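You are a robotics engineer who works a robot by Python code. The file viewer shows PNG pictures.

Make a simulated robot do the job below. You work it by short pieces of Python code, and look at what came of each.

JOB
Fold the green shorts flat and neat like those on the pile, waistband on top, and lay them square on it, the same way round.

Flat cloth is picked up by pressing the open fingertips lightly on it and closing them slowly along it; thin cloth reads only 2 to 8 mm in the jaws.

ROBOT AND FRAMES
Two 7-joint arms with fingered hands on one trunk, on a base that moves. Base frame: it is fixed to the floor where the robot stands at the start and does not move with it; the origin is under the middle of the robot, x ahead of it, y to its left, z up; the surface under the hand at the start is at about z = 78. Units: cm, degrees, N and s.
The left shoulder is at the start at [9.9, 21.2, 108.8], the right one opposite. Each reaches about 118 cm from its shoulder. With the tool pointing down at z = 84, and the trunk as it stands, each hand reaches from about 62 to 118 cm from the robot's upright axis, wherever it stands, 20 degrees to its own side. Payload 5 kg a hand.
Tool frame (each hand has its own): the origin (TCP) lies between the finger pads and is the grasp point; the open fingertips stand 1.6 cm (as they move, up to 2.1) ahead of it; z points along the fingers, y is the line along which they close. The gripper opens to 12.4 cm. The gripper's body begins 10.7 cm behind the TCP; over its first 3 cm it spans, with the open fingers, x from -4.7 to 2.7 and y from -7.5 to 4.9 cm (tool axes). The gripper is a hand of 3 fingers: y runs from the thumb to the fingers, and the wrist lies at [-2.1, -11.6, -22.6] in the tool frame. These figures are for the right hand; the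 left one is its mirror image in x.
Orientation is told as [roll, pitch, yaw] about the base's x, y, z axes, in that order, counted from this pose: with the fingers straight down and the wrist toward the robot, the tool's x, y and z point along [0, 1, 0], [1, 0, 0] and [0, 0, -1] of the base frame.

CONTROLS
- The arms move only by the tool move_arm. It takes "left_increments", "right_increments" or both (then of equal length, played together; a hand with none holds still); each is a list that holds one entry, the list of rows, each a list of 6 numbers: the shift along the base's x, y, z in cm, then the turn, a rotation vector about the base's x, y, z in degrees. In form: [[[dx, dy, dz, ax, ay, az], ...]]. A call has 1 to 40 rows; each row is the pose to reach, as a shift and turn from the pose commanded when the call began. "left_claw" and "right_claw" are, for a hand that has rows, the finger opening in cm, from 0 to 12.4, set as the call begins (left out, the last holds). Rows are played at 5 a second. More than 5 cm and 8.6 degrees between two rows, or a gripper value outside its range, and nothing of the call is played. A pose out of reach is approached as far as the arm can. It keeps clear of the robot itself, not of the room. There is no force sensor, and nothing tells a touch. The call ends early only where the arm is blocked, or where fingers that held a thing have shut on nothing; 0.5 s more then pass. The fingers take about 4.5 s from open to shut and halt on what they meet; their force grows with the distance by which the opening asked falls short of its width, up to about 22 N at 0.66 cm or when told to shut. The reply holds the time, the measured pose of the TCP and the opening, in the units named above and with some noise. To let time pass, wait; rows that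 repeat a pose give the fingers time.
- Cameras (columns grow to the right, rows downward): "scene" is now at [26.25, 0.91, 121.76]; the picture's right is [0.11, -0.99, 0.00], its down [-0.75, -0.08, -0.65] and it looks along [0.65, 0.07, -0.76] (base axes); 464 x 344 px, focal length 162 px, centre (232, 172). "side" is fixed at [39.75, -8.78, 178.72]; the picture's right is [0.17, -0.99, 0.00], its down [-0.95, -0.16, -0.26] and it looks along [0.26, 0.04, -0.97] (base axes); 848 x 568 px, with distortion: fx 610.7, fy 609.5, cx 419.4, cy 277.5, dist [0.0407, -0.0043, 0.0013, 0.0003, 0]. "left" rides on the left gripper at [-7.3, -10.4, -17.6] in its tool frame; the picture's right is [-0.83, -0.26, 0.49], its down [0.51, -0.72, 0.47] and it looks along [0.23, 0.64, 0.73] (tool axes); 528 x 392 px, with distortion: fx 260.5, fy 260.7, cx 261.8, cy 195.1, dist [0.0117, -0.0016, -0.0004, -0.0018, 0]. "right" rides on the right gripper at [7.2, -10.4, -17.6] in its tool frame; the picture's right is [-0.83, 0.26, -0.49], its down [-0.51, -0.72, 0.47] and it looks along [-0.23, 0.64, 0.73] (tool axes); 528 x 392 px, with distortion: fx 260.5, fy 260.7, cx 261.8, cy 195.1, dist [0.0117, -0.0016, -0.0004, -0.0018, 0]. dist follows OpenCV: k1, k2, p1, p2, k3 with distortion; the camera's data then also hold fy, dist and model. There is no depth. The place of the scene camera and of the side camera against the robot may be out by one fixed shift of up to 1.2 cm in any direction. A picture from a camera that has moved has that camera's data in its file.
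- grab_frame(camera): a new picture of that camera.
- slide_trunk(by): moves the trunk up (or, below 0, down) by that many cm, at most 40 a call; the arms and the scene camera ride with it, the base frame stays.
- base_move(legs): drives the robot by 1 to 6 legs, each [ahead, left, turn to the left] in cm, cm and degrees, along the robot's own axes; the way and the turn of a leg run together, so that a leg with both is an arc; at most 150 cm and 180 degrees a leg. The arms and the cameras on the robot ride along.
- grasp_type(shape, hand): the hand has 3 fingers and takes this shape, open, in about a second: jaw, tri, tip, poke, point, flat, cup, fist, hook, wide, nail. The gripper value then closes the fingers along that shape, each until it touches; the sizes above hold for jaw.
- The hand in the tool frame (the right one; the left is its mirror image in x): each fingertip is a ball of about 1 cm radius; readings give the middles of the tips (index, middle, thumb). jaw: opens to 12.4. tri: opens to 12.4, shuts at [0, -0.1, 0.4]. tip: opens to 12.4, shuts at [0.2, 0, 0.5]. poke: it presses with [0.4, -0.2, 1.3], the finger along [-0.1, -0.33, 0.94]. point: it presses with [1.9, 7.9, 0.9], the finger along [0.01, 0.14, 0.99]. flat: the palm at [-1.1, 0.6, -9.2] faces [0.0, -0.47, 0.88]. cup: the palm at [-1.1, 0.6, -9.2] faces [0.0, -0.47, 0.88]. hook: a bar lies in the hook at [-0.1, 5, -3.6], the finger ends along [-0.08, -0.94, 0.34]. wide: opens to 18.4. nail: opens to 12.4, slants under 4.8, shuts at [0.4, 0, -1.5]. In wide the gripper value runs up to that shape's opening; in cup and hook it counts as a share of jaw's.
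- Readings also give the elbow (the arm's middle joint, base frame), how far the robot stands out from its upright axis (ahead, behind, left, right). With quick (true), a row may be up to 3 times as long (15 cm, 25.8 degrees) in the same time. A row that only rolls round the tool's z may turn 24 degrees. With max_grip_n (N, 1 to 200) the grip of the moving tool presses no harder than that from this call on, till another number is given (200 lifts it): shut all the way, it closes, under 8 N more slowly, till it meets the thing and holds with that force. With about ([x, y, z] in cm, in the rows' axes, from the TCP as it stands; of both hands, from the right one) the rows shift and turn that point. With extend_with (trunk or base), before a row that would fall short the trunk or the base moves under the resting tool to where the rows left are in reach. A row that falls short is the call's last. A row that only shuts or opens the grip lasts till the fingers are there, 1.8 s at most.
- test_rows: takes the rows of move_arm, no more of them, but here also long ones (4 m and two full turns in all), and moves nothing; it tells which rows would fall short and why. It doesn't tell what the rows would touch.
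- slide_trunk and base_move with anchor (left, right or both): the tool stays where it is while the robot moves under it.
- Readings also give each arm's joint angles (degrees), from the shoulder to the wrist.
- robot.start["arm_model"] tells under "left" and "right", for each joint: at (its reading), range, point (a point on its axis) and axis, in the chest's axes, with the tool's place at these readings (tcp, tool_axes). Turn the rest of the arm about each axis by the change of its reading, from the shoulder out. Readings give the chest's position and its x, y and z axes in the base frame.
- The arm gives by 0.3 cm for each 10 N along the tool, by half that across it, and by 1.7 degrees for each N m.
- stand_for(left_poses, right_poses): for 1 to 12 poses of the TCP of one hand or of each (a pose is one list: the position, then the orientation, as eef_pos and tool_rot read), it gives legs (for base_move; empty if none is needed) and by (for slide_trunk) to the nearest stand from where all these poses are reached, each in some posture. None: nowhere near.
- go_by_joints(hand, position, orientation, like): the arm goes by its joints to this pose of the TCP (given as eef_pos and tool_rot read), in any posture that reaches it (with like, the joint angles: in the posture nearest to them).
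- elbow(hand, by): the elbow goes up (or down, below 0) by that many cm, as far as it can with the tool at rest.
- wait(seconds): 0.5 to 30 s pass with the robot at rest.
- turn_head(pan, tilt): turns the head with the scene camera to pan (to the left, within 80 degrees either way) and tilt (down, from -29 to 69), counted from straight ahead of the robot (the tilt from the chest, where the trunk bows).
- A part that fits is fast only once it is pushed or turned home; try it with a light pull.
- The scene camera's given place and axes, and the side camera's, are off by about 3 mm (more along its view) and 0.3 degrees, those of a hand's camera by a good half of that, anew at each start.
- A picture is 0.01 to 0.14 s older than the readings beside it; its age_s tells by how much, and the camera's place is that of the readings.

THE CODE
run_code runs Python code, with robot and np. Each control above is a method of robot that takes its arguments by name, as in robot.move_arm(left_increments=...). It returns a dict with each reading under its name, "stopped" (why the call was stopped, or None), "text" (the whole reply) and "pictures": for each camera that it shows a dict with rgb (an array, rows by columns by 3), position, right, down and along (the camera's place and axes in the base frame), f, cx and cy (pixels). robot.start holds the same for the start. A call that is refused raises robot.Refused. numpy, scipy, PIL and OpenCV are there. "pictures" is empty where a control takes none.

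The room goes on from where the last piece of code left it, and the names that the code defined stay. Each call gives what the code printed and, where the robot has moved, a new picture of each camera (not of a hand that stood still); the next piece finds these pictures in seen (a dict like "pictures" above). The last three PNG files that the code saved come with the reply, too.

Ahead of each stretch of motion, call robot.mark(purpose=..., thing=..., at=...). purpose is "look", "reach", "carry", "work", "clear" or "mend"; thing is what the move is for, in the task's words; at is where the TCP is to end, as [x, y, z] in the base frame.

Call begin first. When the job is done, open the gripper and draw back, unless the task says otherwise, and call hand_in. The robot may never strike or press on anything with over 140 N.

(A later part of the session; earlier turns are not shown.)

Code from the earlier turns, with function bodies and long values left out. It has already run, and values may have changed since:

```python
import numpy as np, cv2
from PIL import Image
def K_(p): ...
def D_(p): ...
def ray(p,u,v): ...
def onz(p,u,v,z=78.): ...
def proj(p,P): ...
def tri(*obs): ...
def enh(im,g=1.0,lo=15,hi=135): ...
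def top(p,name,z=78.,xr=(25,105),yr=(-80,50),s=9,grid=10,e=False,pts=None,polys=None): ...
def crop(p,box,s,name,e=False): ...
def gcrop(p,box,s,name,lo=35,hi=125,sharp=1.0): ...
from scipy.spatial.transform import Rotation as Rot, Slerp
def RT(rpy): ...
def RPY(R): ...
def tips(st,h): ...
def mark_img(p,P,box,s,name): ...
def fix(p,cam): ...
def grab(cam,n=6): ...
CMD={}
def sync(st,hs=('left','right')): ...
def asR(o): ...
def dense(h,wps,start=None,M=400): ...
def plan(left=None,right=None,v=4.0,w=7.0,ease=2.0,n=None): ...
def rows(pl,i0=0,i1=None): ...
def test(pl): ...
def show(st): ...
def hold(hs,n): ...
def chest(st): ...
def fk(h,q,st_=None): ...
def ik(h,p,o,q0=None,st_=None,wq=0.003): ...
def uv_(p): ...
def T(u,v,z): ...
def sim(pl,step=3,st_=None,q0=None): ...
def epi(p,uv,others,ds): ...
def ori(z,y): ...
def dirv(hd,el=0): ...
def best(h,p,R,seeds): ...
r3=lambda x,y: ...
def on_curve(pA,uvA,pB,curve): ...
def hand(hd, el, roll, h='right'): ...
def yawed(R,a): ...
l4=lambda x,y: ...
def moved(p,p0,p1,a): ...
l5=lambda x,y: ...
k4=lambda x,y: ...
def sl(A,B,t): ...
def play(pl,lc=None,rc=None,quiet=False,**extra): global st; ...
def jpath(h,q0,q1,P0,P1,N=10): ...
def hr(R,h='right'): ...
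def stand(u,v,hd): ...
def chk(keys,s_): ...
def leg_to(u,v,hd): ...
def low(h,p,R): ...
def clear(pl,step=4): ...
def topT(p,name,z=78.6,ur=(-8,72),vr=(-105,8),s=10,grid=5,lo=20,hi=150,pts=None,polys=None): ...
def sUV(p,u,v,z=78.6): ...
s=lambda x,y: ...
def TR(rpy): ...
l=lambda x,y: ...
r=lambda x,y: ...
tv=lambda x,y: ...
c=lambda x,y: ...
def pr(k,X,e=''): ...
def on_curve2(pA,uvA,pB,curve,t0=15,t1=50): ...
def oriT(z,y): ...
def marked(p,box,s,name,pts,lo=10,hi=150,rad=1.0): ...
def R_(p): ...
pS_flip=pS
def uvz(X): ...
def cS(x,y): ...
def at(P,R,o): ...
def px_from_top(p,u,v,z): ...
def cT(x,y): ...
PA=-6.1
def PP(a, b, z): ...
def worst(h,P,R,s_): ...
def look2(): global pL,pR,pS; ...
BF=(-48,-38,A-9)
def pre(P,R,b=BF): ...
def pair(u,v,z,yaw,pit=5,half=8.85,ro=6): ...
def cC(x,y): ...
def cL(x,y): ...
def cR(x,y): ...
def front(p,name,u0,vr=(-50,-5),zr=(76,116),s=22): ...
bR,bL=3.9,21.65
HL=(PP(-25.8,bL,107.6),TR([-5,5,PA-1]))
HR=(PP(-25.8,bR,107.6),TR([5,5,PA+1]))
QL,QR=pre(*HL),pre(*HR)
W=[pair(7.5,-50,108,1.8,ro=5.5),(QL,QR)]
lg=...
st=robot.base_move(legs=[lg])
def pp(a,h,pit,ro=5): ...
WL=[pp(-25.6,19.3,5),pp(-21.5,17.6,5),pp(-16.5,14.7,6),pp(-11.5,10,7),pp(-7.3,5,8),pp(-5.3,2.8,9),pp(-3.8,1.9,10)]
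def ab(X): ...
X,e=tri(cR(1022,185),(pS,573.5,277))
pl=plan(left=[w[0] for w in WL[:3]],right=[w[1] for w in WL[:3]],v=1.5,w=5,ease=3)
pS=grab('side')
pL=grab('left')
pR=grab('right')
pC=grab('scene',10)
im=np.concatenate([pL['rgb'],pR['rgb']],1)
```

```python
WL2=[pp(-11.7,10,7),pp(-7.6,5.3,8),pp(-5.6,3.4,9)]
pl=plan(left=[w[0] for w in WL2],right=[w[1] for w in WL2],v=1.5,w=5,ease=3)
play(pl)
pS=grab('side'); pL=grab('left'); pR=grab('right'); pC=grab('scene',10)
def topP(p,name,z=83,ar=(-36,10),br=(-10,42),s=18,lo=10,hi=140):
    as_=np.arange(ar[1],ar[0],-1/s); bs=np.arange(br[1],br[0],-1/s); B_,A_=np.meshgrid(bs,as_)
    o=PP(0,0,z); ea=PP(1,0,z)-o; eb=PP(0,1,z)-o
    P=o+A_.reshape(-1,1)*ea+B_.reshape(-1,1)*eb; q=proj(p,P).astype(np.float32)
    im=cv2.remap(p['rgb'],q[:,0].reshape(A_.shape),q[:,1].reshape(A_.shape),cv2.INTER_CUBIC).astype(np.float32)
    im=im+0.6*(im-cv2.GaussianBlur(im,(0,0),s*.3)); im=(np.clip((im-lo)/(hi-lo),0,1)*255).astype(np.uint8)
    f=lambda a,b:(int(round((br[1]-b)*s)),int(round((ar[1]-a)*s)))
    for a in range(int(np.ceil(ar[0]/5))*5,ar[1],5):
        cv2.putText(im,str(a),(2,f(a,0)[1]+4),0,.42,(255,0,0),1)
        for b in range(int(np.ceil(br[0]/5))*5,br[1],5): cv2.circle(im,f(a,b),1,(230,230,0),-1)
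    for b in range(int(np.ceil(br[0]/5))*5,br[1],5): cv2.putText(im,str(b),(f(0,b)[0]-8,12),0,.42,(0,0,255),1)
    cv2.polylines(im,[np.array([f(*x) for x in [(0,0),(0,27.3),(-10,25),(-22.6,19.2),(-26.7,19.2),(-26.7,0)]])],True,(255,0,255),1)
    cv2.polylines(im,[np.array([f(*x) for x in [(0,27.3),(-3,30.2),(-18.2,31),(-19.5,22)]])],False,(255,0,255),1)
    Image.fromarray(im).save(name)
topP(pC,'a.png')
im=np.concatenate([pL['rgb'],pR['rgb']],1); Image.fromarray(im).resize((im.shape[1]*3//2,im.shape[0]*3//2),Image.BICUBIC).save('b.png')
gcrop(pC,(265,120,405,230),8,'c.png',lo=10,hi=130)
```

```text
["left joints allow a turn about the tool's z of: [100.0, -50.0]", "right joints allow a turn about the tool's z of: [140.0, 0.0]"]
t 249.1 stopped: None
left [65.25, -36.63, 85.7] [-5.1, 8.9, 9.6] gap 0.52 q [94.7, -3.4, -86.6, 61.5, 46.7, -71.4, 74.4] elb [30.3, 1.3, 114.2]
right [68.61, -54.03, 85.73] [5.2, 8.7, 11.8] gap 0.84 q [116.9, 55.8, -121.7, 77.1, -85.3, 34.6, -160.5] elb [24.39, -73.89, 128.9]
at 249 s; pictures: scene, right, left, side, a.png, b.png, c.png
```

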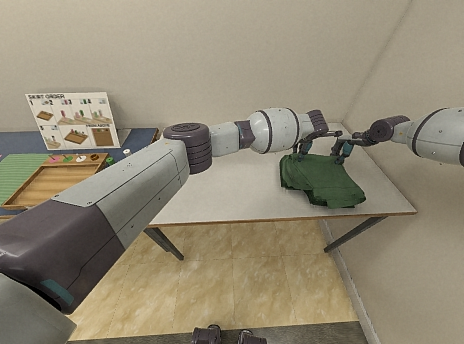

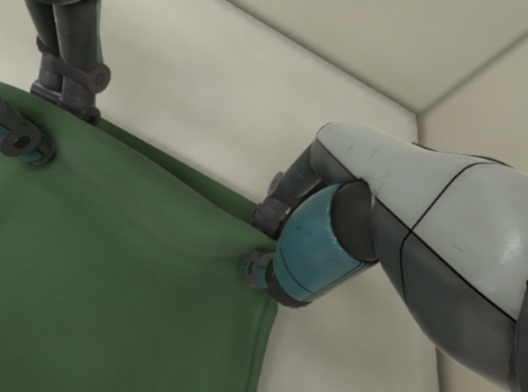

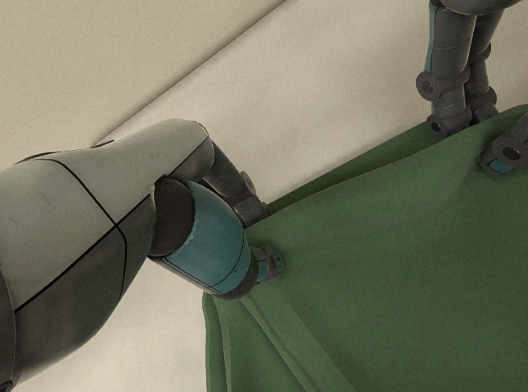

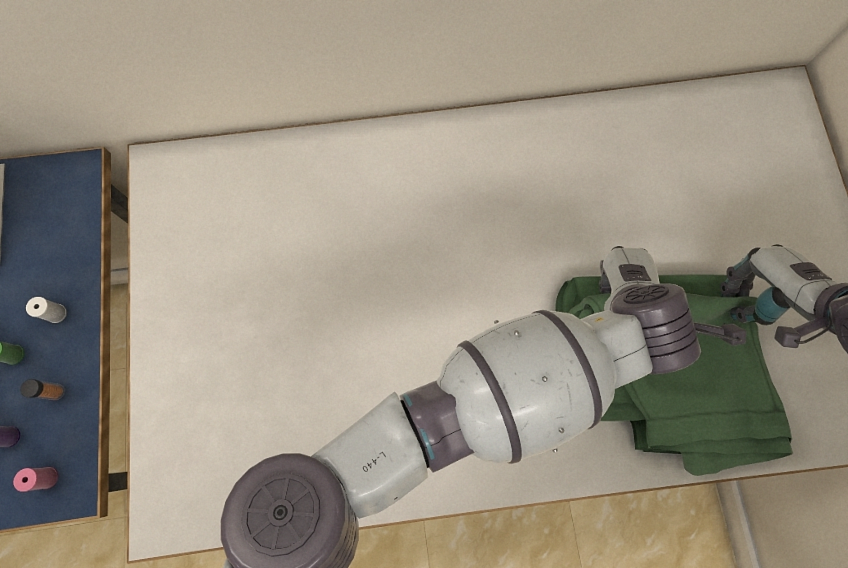

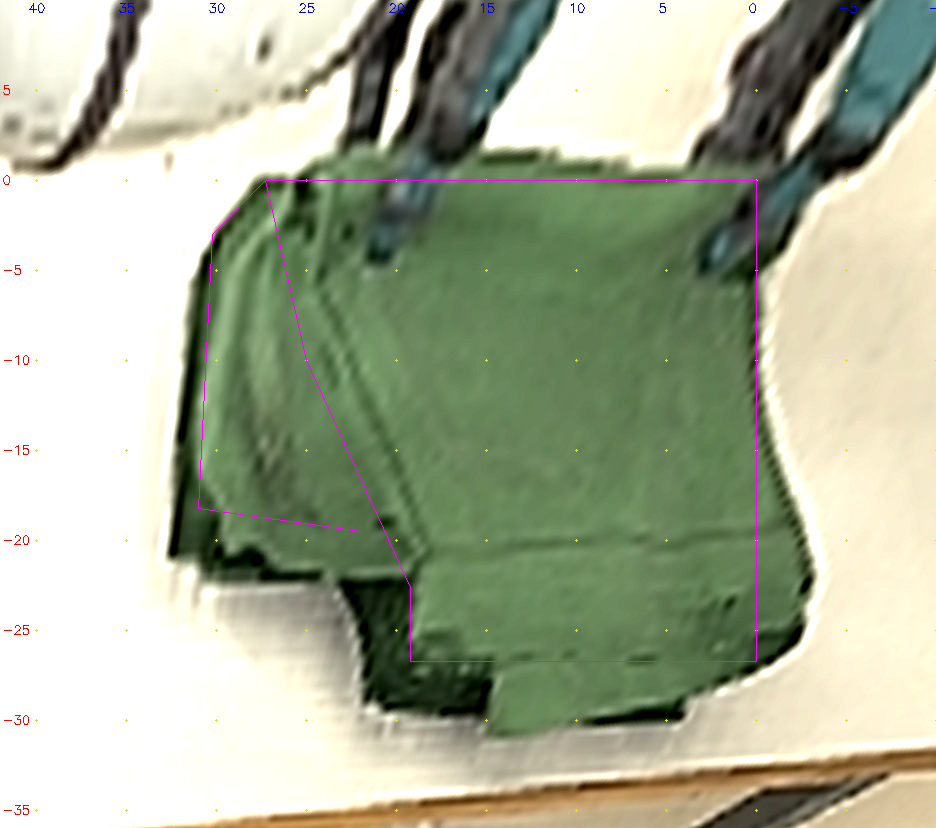

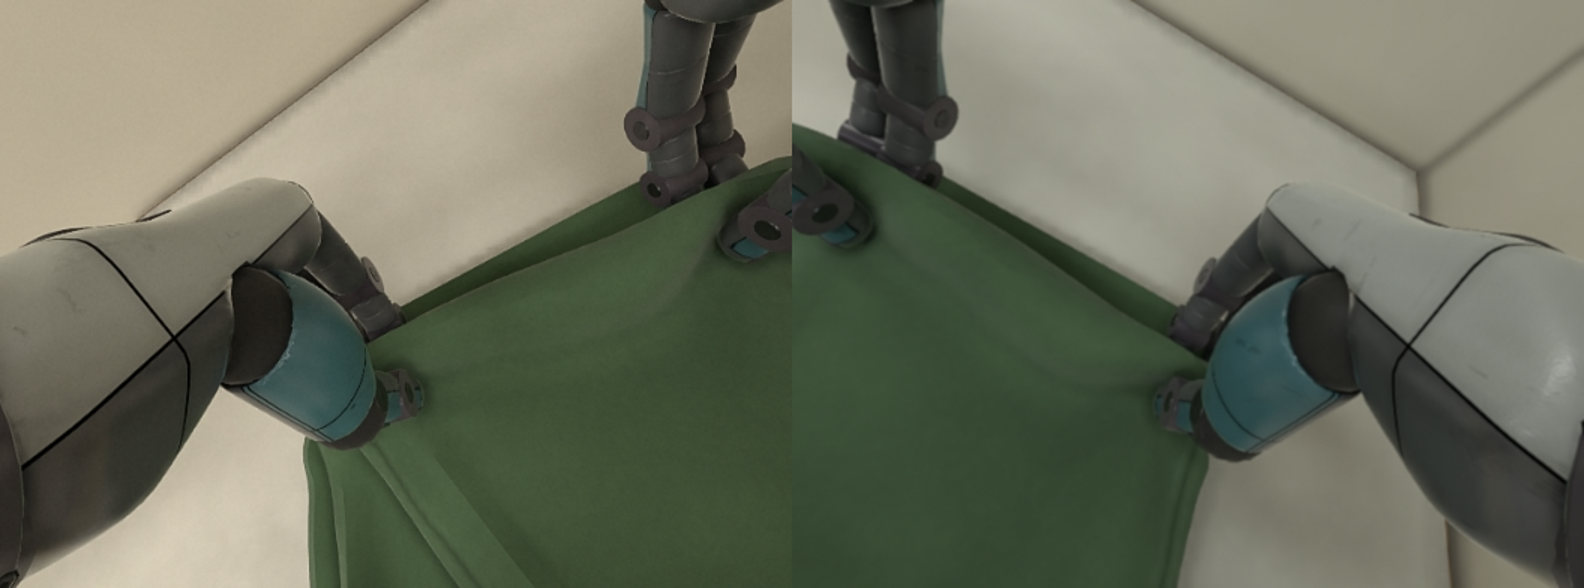

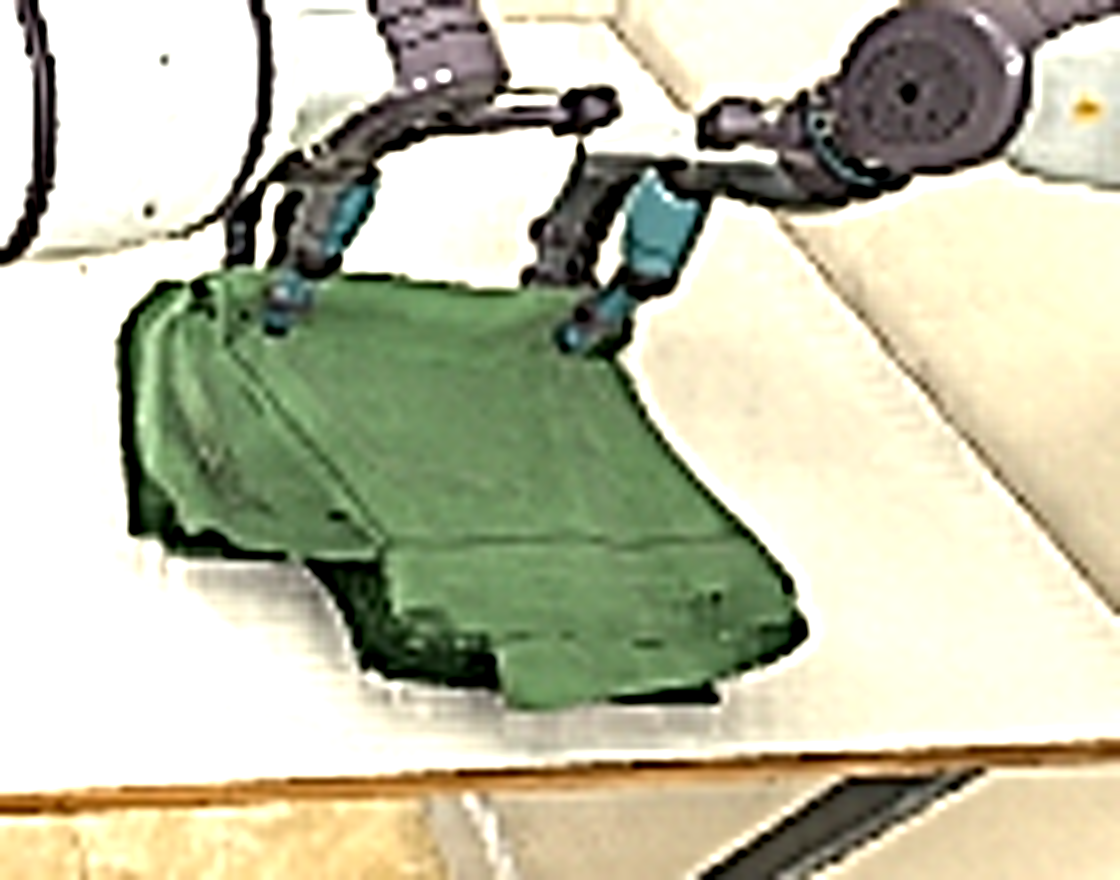

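```python
pS=grab('side',12)
topP(pS,'a.png',z=83,lo=20,hi=120)
topP(pS_flip,'b.png',z=82.3,lo=20,hi=120)
def cC(x,y): return (pC,265+x/8-.5,120+y/8-.5)
for nm,ob in [('lower corner',[cC(512,708),(pS,688,472)]),('upper corner',[cC(395,612),(pS,648,441)]),('right end',[cC(806,630),(pS,791,453)]),('right seam',[cC(755,538),(pS,783,409)])]:
    X,e=tri(*ob); print(nm,ab(X),e)
gcrop(pS,(590,370,810,490),5,'c.png',lo=20,hi=120)
```

```text
lower corner [-29.9, 13.2, 81.2] [0.42, 0.42]
upper corner [-25.4, 19.0, 83.1] [0.2, 0.2]
right end [-27.2, 0.0, 85.9] [0.17, 0.17]
right seam [-21.1, -0.3, 85.4] [0.09, 0.09]
at 249 s; pictures: a.png, b.png, c.png
```

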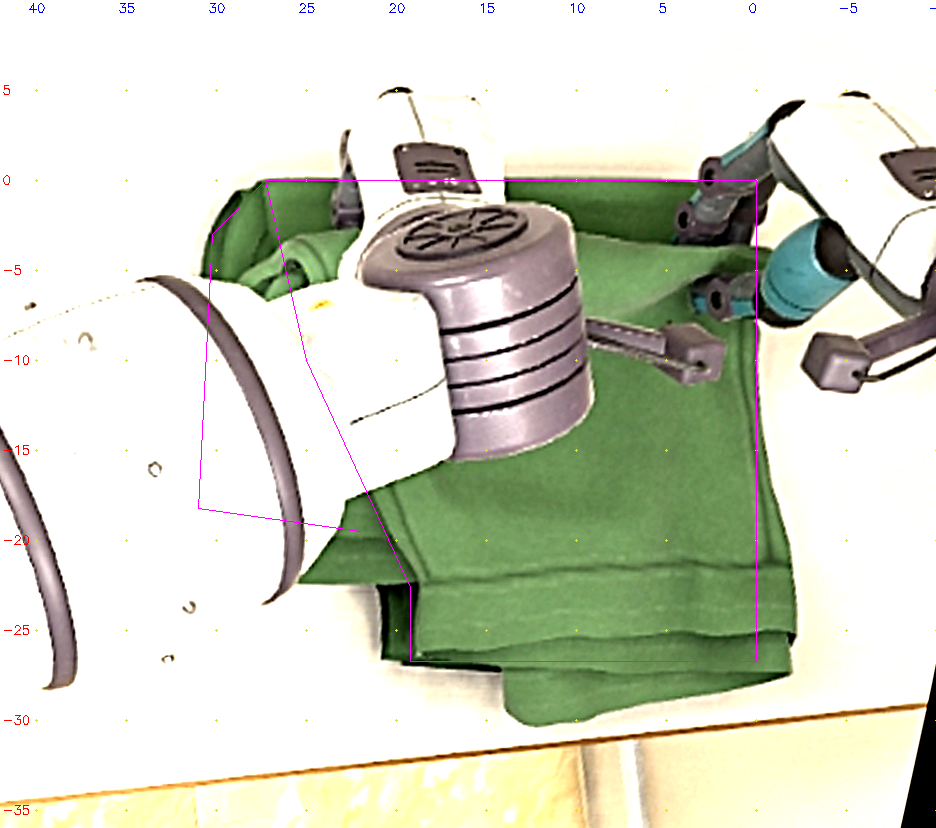

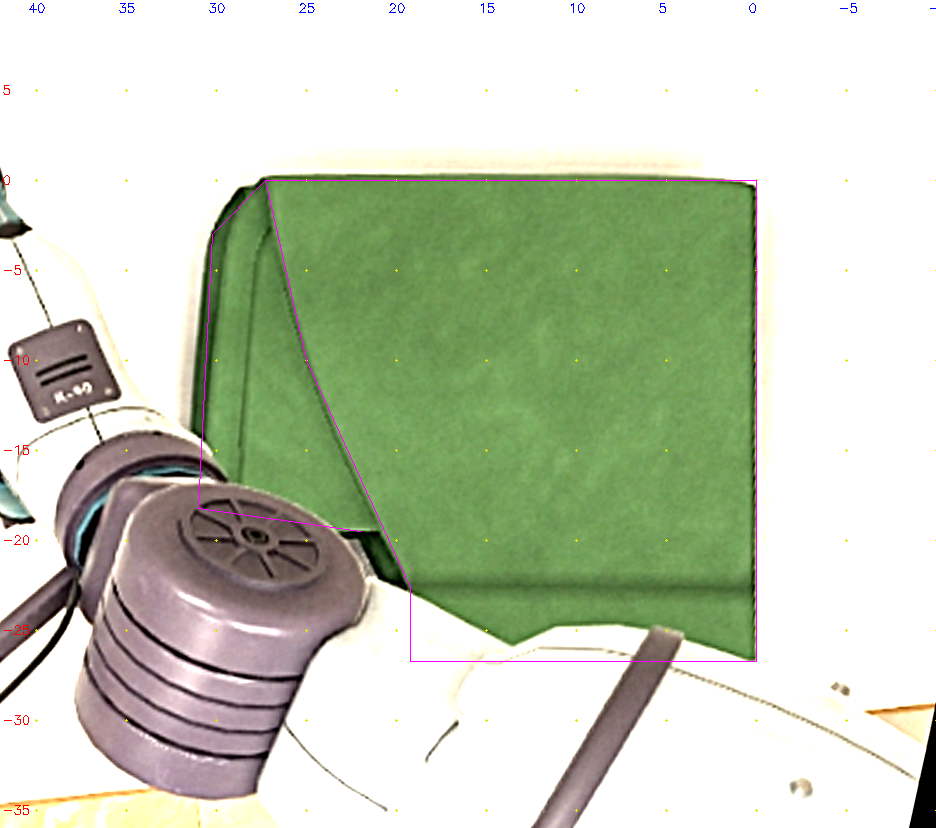

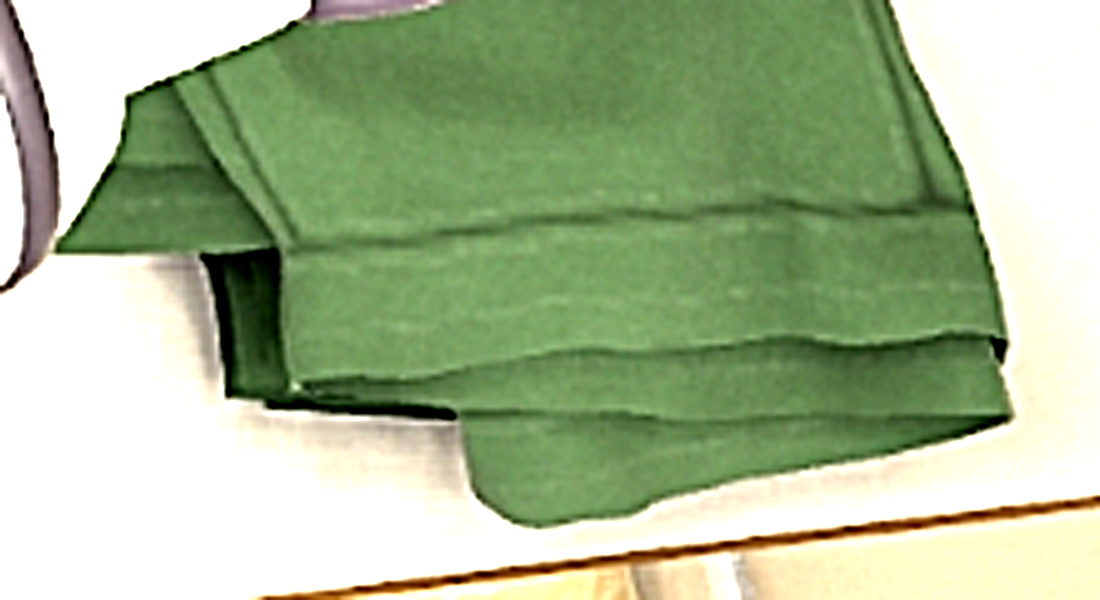

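```python
bR,bL=4.1,21.85
WL3=[pp(-4.0,2.6,9),pp(-3.2,2.0,9)]
pl=plan(left=[w[0] for w in WL3],right=[w[1] for w in WL3],v=0.8,w=5,ease=2)
test(pl)
play(pl)
for h in ('left','right'): print([ab(x) for x in tips(st,h)],'dz',round(st[h+'_eef_pos'][2]-CMD[h][0][2],2))
pS=grab('side',10); pL=grab('left'); pR=grab('right'); pC=grab('scene',10)
topP(pS,'a.png',z=83.3,lo=20,hi=120)
im=np.concatenate([pL['rgb'],pR['rgb']],1); Image.fromarray(im).resize((im.shape[1]*3//2,im.shape[0]*3//2),Image.BICUBIC).save('b.png')
gcrop(pC,(265,120,405,230),8,'c.png',lo=10,hi=130)
```

```text
6 rows: every row is in reach
left fingertips at the last pose, as now bent (base frame): [[68.9, -36.6, 83.7], [68.5, -34.3, 83.6], [66.6, -36.3, 84.2]]
right fingertips at the last pose, as now bent (base frame): [[71.8, -52.3, 83.8], [72.3, -54.6, 83.6], [69.5, -53.7, 84.2]]
["left joints allow a turn about the tool's z of: [90.0, -40.0]", "right joints allow a turn about the tool's z of: [120.0, 0.0]"]
t 250.8 stopped: None
left [67.43, -36.01, 84.68] [-5.1, 9.0, 9.6] gap 0.48 q [94.2, -5.3, -86.0, 55.1, 47.3, -68.5, 70.7] elb [30.11, -0.31, 113.99]
right [70.75, -53.41, 84.8] [4.9, 9.1, 11.7] gap 0.84 q [114.8, 52.2, -121.1, 71.5, -81.5, 34.6, -163.9] elb [26.39, -71.69, 128.12]
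[[-2.3, 21.0, 84.1], [-2.3, 23.4, 84.0], [-4.6, 21.8, 84.6]] dz 0.38
[[-2.3, 5.1, 84.3], [-2.2, 2.6, 84.0], [-4.9, 4.2, 84.7]] dz 0.5
at 252 s; pictures: scene, right, left, side, a.png, b.png, c.png
```

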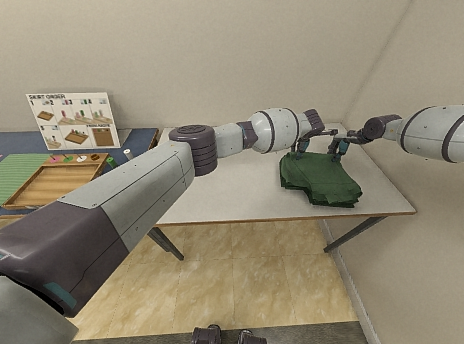

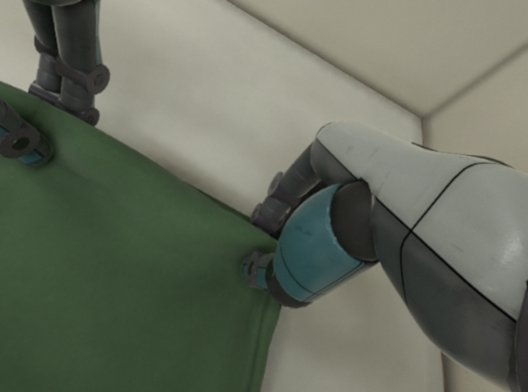

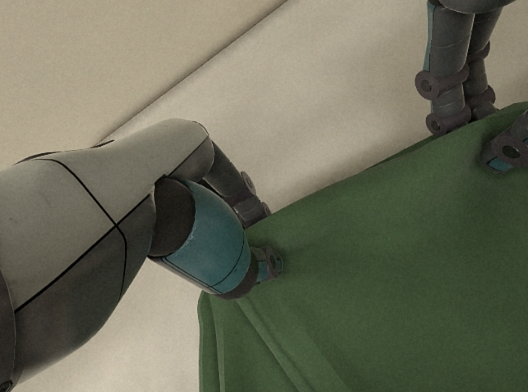

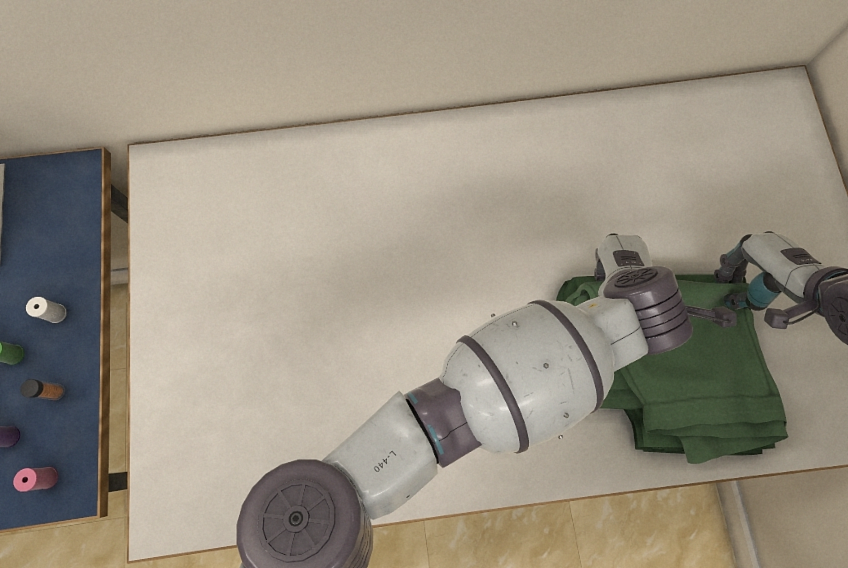

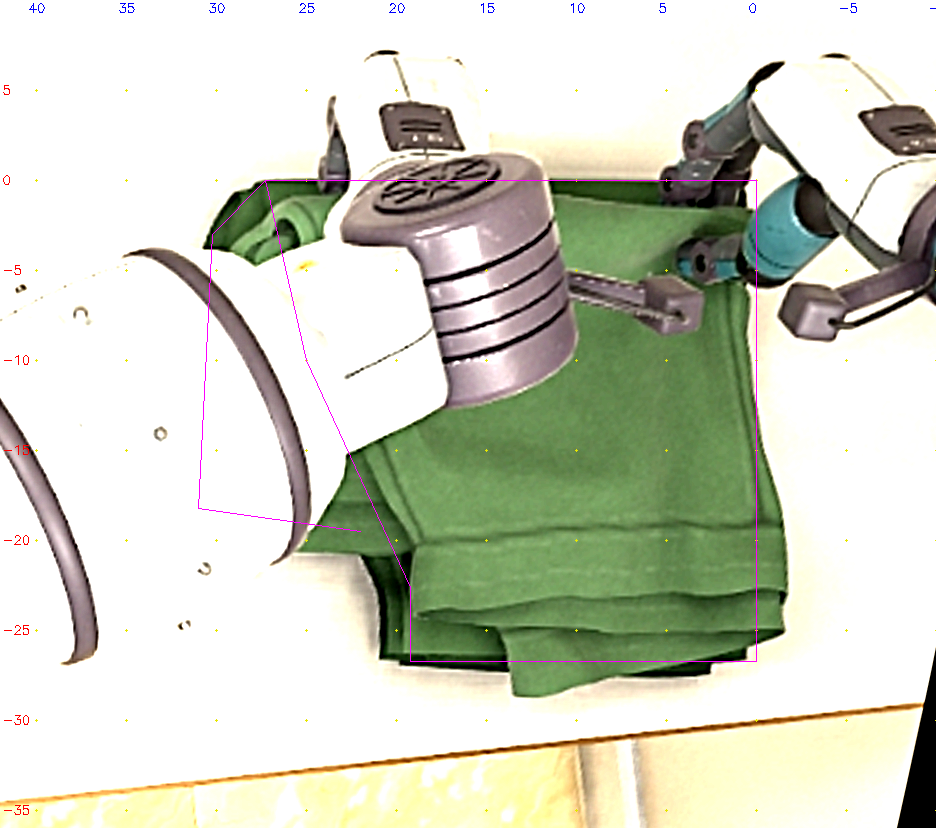

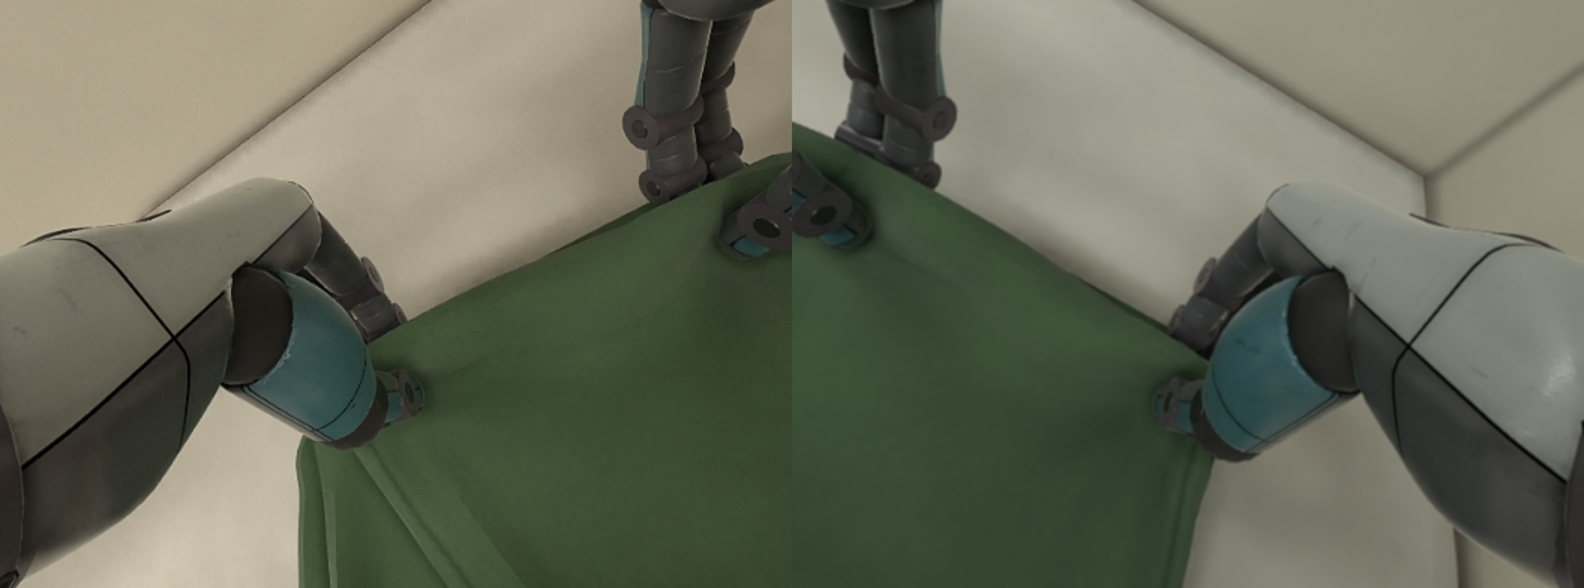

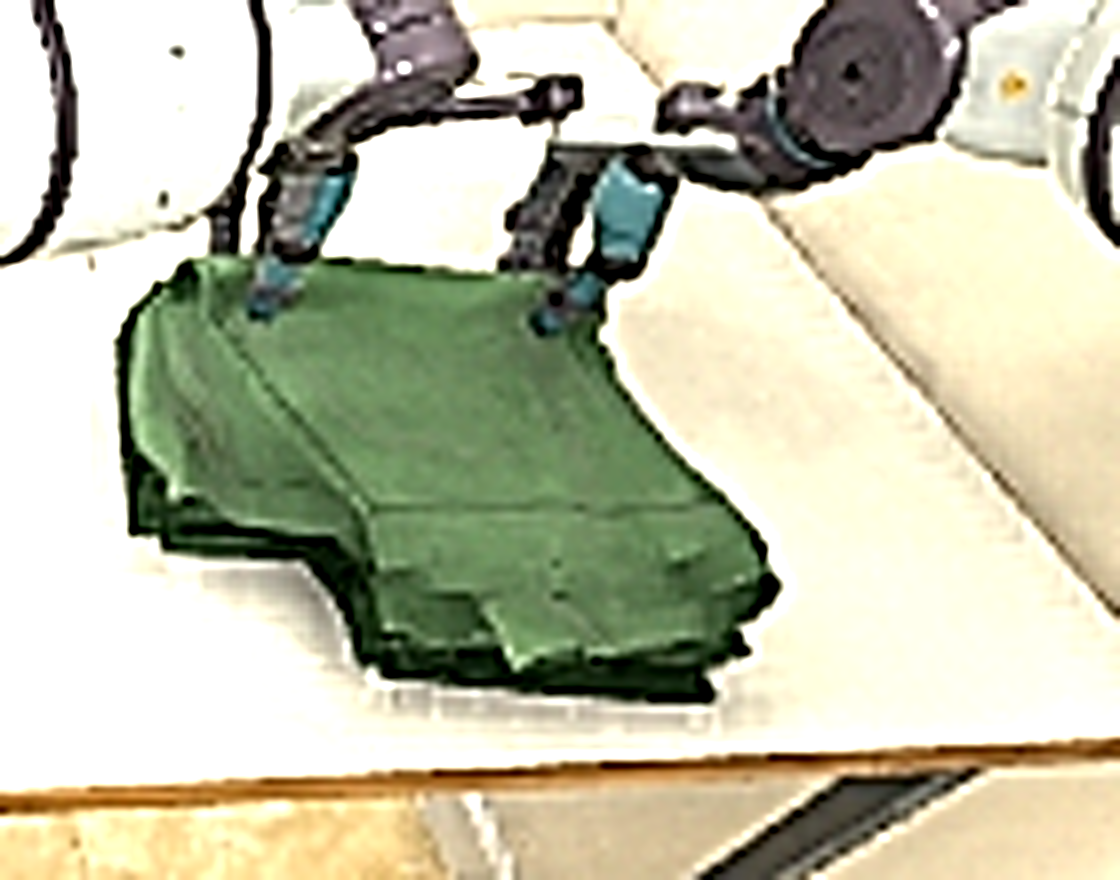

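```python
robot.mark(purpose='clear',thing='folded green shorts on the pile',at=PP(-14,-3,99).tolist())
RoL=TR([-5,7,PA-1]); RoR=TR([5,7,PA-3])
pl=plan(left=[(PP(-2.6,bL,85.0),RoL),(PP(-1.2,bL,85.2),RoL)],right=[(PP(-2.7,bR,85.1),TR([5,8,PA-1])),(PP(-1.2,bR-.1,85.3),RoR)],n=9,ease=1)
test(pl)
play(pl,lc=7.0,rc=7.0)
for h in ('left','right'): print([ab(x) for x in tips(st,h)],'dz',round(st[h+'_eef_pos'][2]-CMD[h][0][2],2))
pS=grab('side',10); pL=grab('left'); pR=grab('right'); pC=grab('scene',10)
topP(pS,'a.png',z=83.8,lo=20,hi=120)
im=np.concatenate([pL['rgb'],pR['rgb']],1); Image.fromarray(im).resize((im.shape[1]*3//2,im.shape[0]*3//2),Image.BICUBIC).save('b.png')
gcrop(pC,(265,120,405,230),8,'c.png',lo=10,hi=130)
```

```text
9 rows: every row is in reach
left fingertips at the last pose, as now bent (base frame): [[70.9, -36.2, 84.6], [70.4, -34.0, 84.4], [68.4, -35.9, 85.0]]
right fingertips at the last pose, as now bent (base frame): [[73.9, -52.1, 84.8], [74.3, -54.4, 84.5], [71.5, -53.3, 85.2]]
["left joints allow a turn about the tool's z of: [80.0, -40.0]", "right joints allow a turn about the tool's z of: [120.0, 0.0]"]
t 254.9 stopped: None
left [69.59, -35.62, 85.26] [-5.0, 7.2, 9.7] gap 6.96 q [94.7, -6.3, -85.6, 52.3, 46.2, -67.0, 69.4] elb [30.19, -1.09, 114.39]
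right [72.9, -53.17, 85.33] [5.1, 7.1, 7.6] gap 7.12 q [115.3, 51.1, -121.6, 70.4, -84.7, 33.1, -157.2] elb [26.99, -71.0, 128.3]
[[3.2, 20.9, 84.3], [3.2, 23.3, 84.0], [-5.8, 21.9, 85.6]] dz 0.06
[[3.2, 4.5, 84.4], [3.1, 2.3, 84.2], [-5.8, 4.3, 85.5]] dz 0.03
at 255 s; pictures: scene, right, left, side, a.png, b.png, c.png
```

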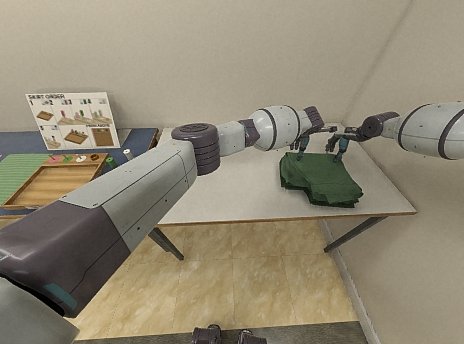

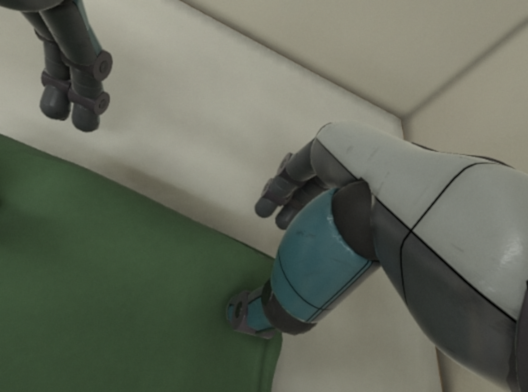

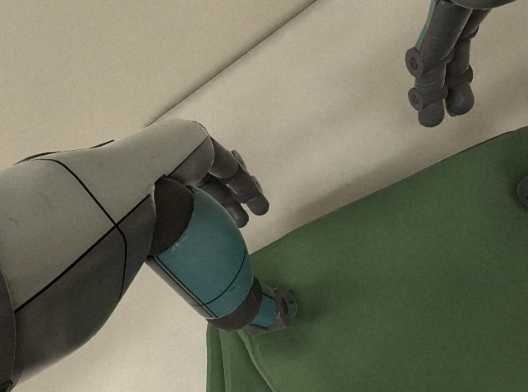

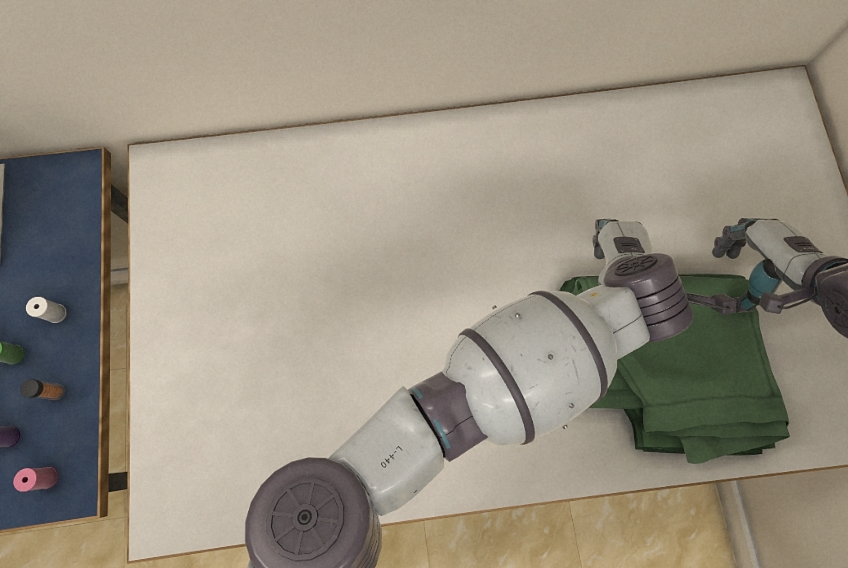

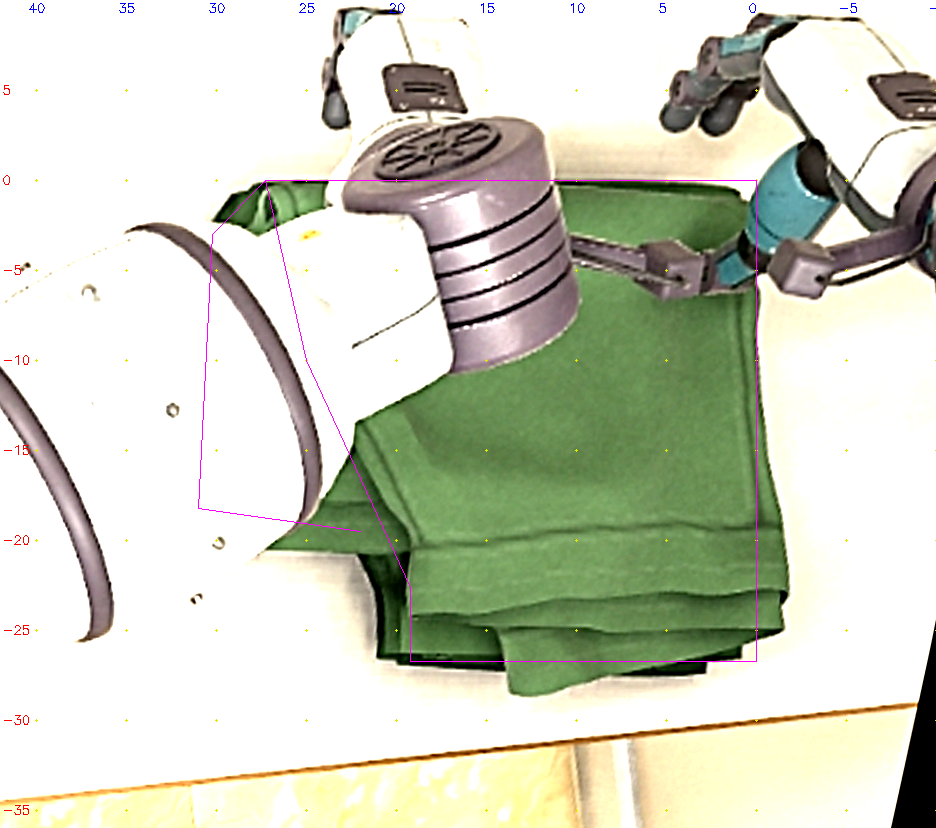

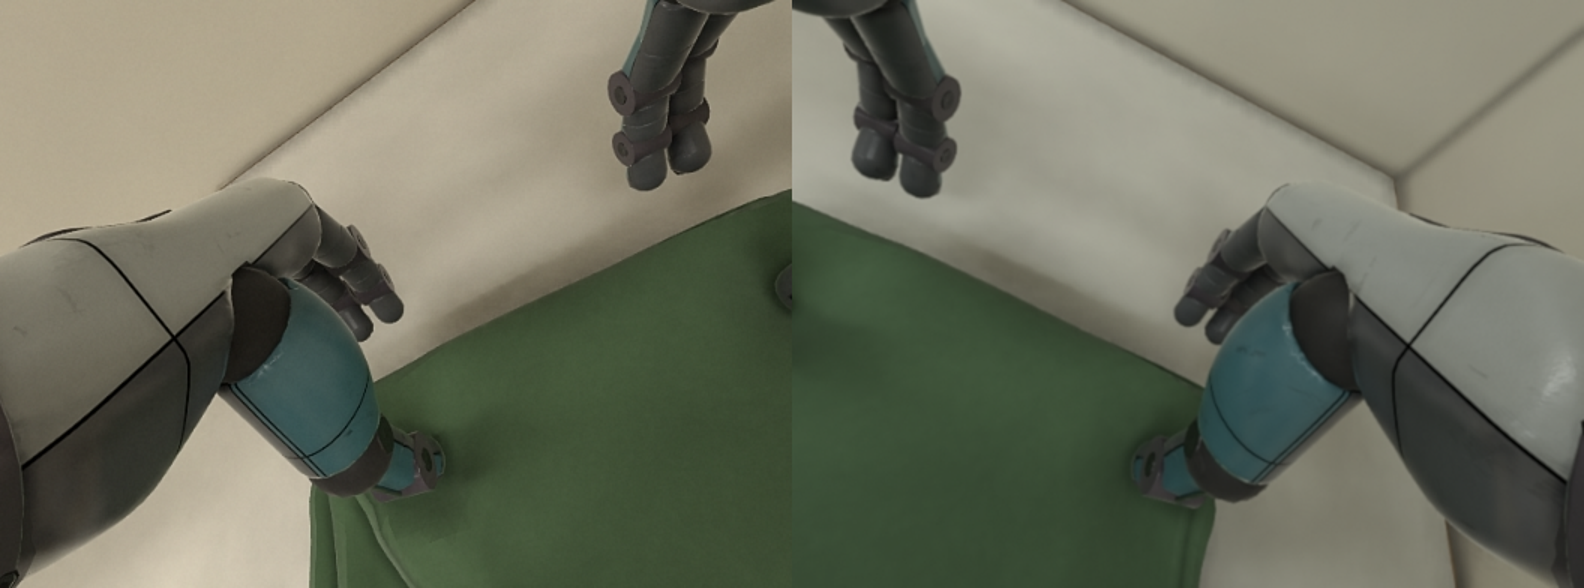

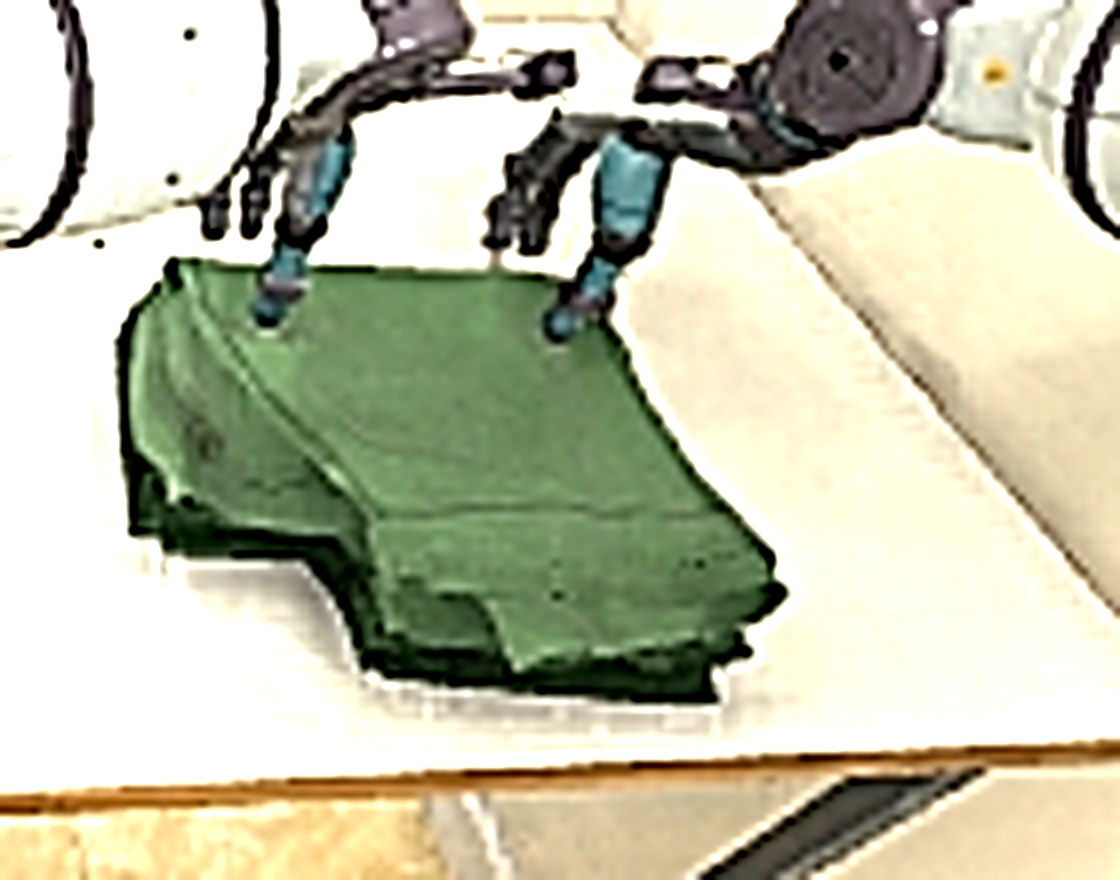

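```python
pl=plan(left=[(PP(-1.5,bL+.5,90),RoL),(PP(-8,33,96),TR([-4,0,PA-6])),(PP(-17,46,96),TR([-3,-8,PA-10]))],right=[(PP(-1.5,bR-.2,90),RoR),(PP(-6,2,95.5),TR([5,3,PA-2])),(PP(-14,0,98),TR([5,-3,PA]))],v=3,w=6,ease=2)
test(pl); print([np.round(worst('right',*x,st)[1]) for x in pl['right'][::3]+pl['right'][-1:]])
play(pl)
print(uvz(np.array(st['right_elbow'])))
pS=grab('side',14); pL=grab('left',10); pR=grab('right',10); pC=grab('scene',14)
topP(pS,'a.png',z=84,lo=20,hi=120)
im=np.concatenate([pL['rgb'],pR['rgb']],1); Image.fromarray(im).resize((im.shape[1]*3//2,im.shape[0]*3//2),Image.BICUBIC).save('b.png')
gcrop(pC,(265,130,385,225),9,'c.png',lo=10,hi=130)
```

```text
14 rows: every row is in reach
left fingertips at the last pose, as now bent (base frame): [[54.1, -15.6, 96.2], [54.1, -13.2, 96.0], [45.1, -14.9, 95.1]]
right fingertips at the last pose, as now bent (base frame): [[65.4, -57.8, 97.8], [65.8, -60.0, 97.6], [56.6, -60.3, 97.4]]
[np.float64(-101.0), np.float64(-103.0), np.float64(-105.0), np.float64(-106.0), np.float64(-108.0), np.float64(-108.0)]
["left joints allow a turn about the tool's z of: [240.0, -90.0]", "right joints allow a turn about the tool's z of: [340.0, -10.0]"]
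t 258.2 stopped: None
left [49.6, -14.76, 95.98] [-3.2, -8.1, 0.8] gap 6.96 q [98.1, 34.0, -89.4, 118.2, 31.5, -77.9, 83.6] elb [21.32, 30.61, 118.11]
right [61.11, -59.47, 98.04] [5.0, -3.1, 10.7] gap 7.12 q [131.6, 76.0, -123.4, 99.4, -102.0, 35.5, -151.1] elb [10.49, -83.7, 131.39]
[-38.8, -107.5, 131.4]
at 258 s; pictures: scene, right, left, side, a.png, b.png, c.png
```

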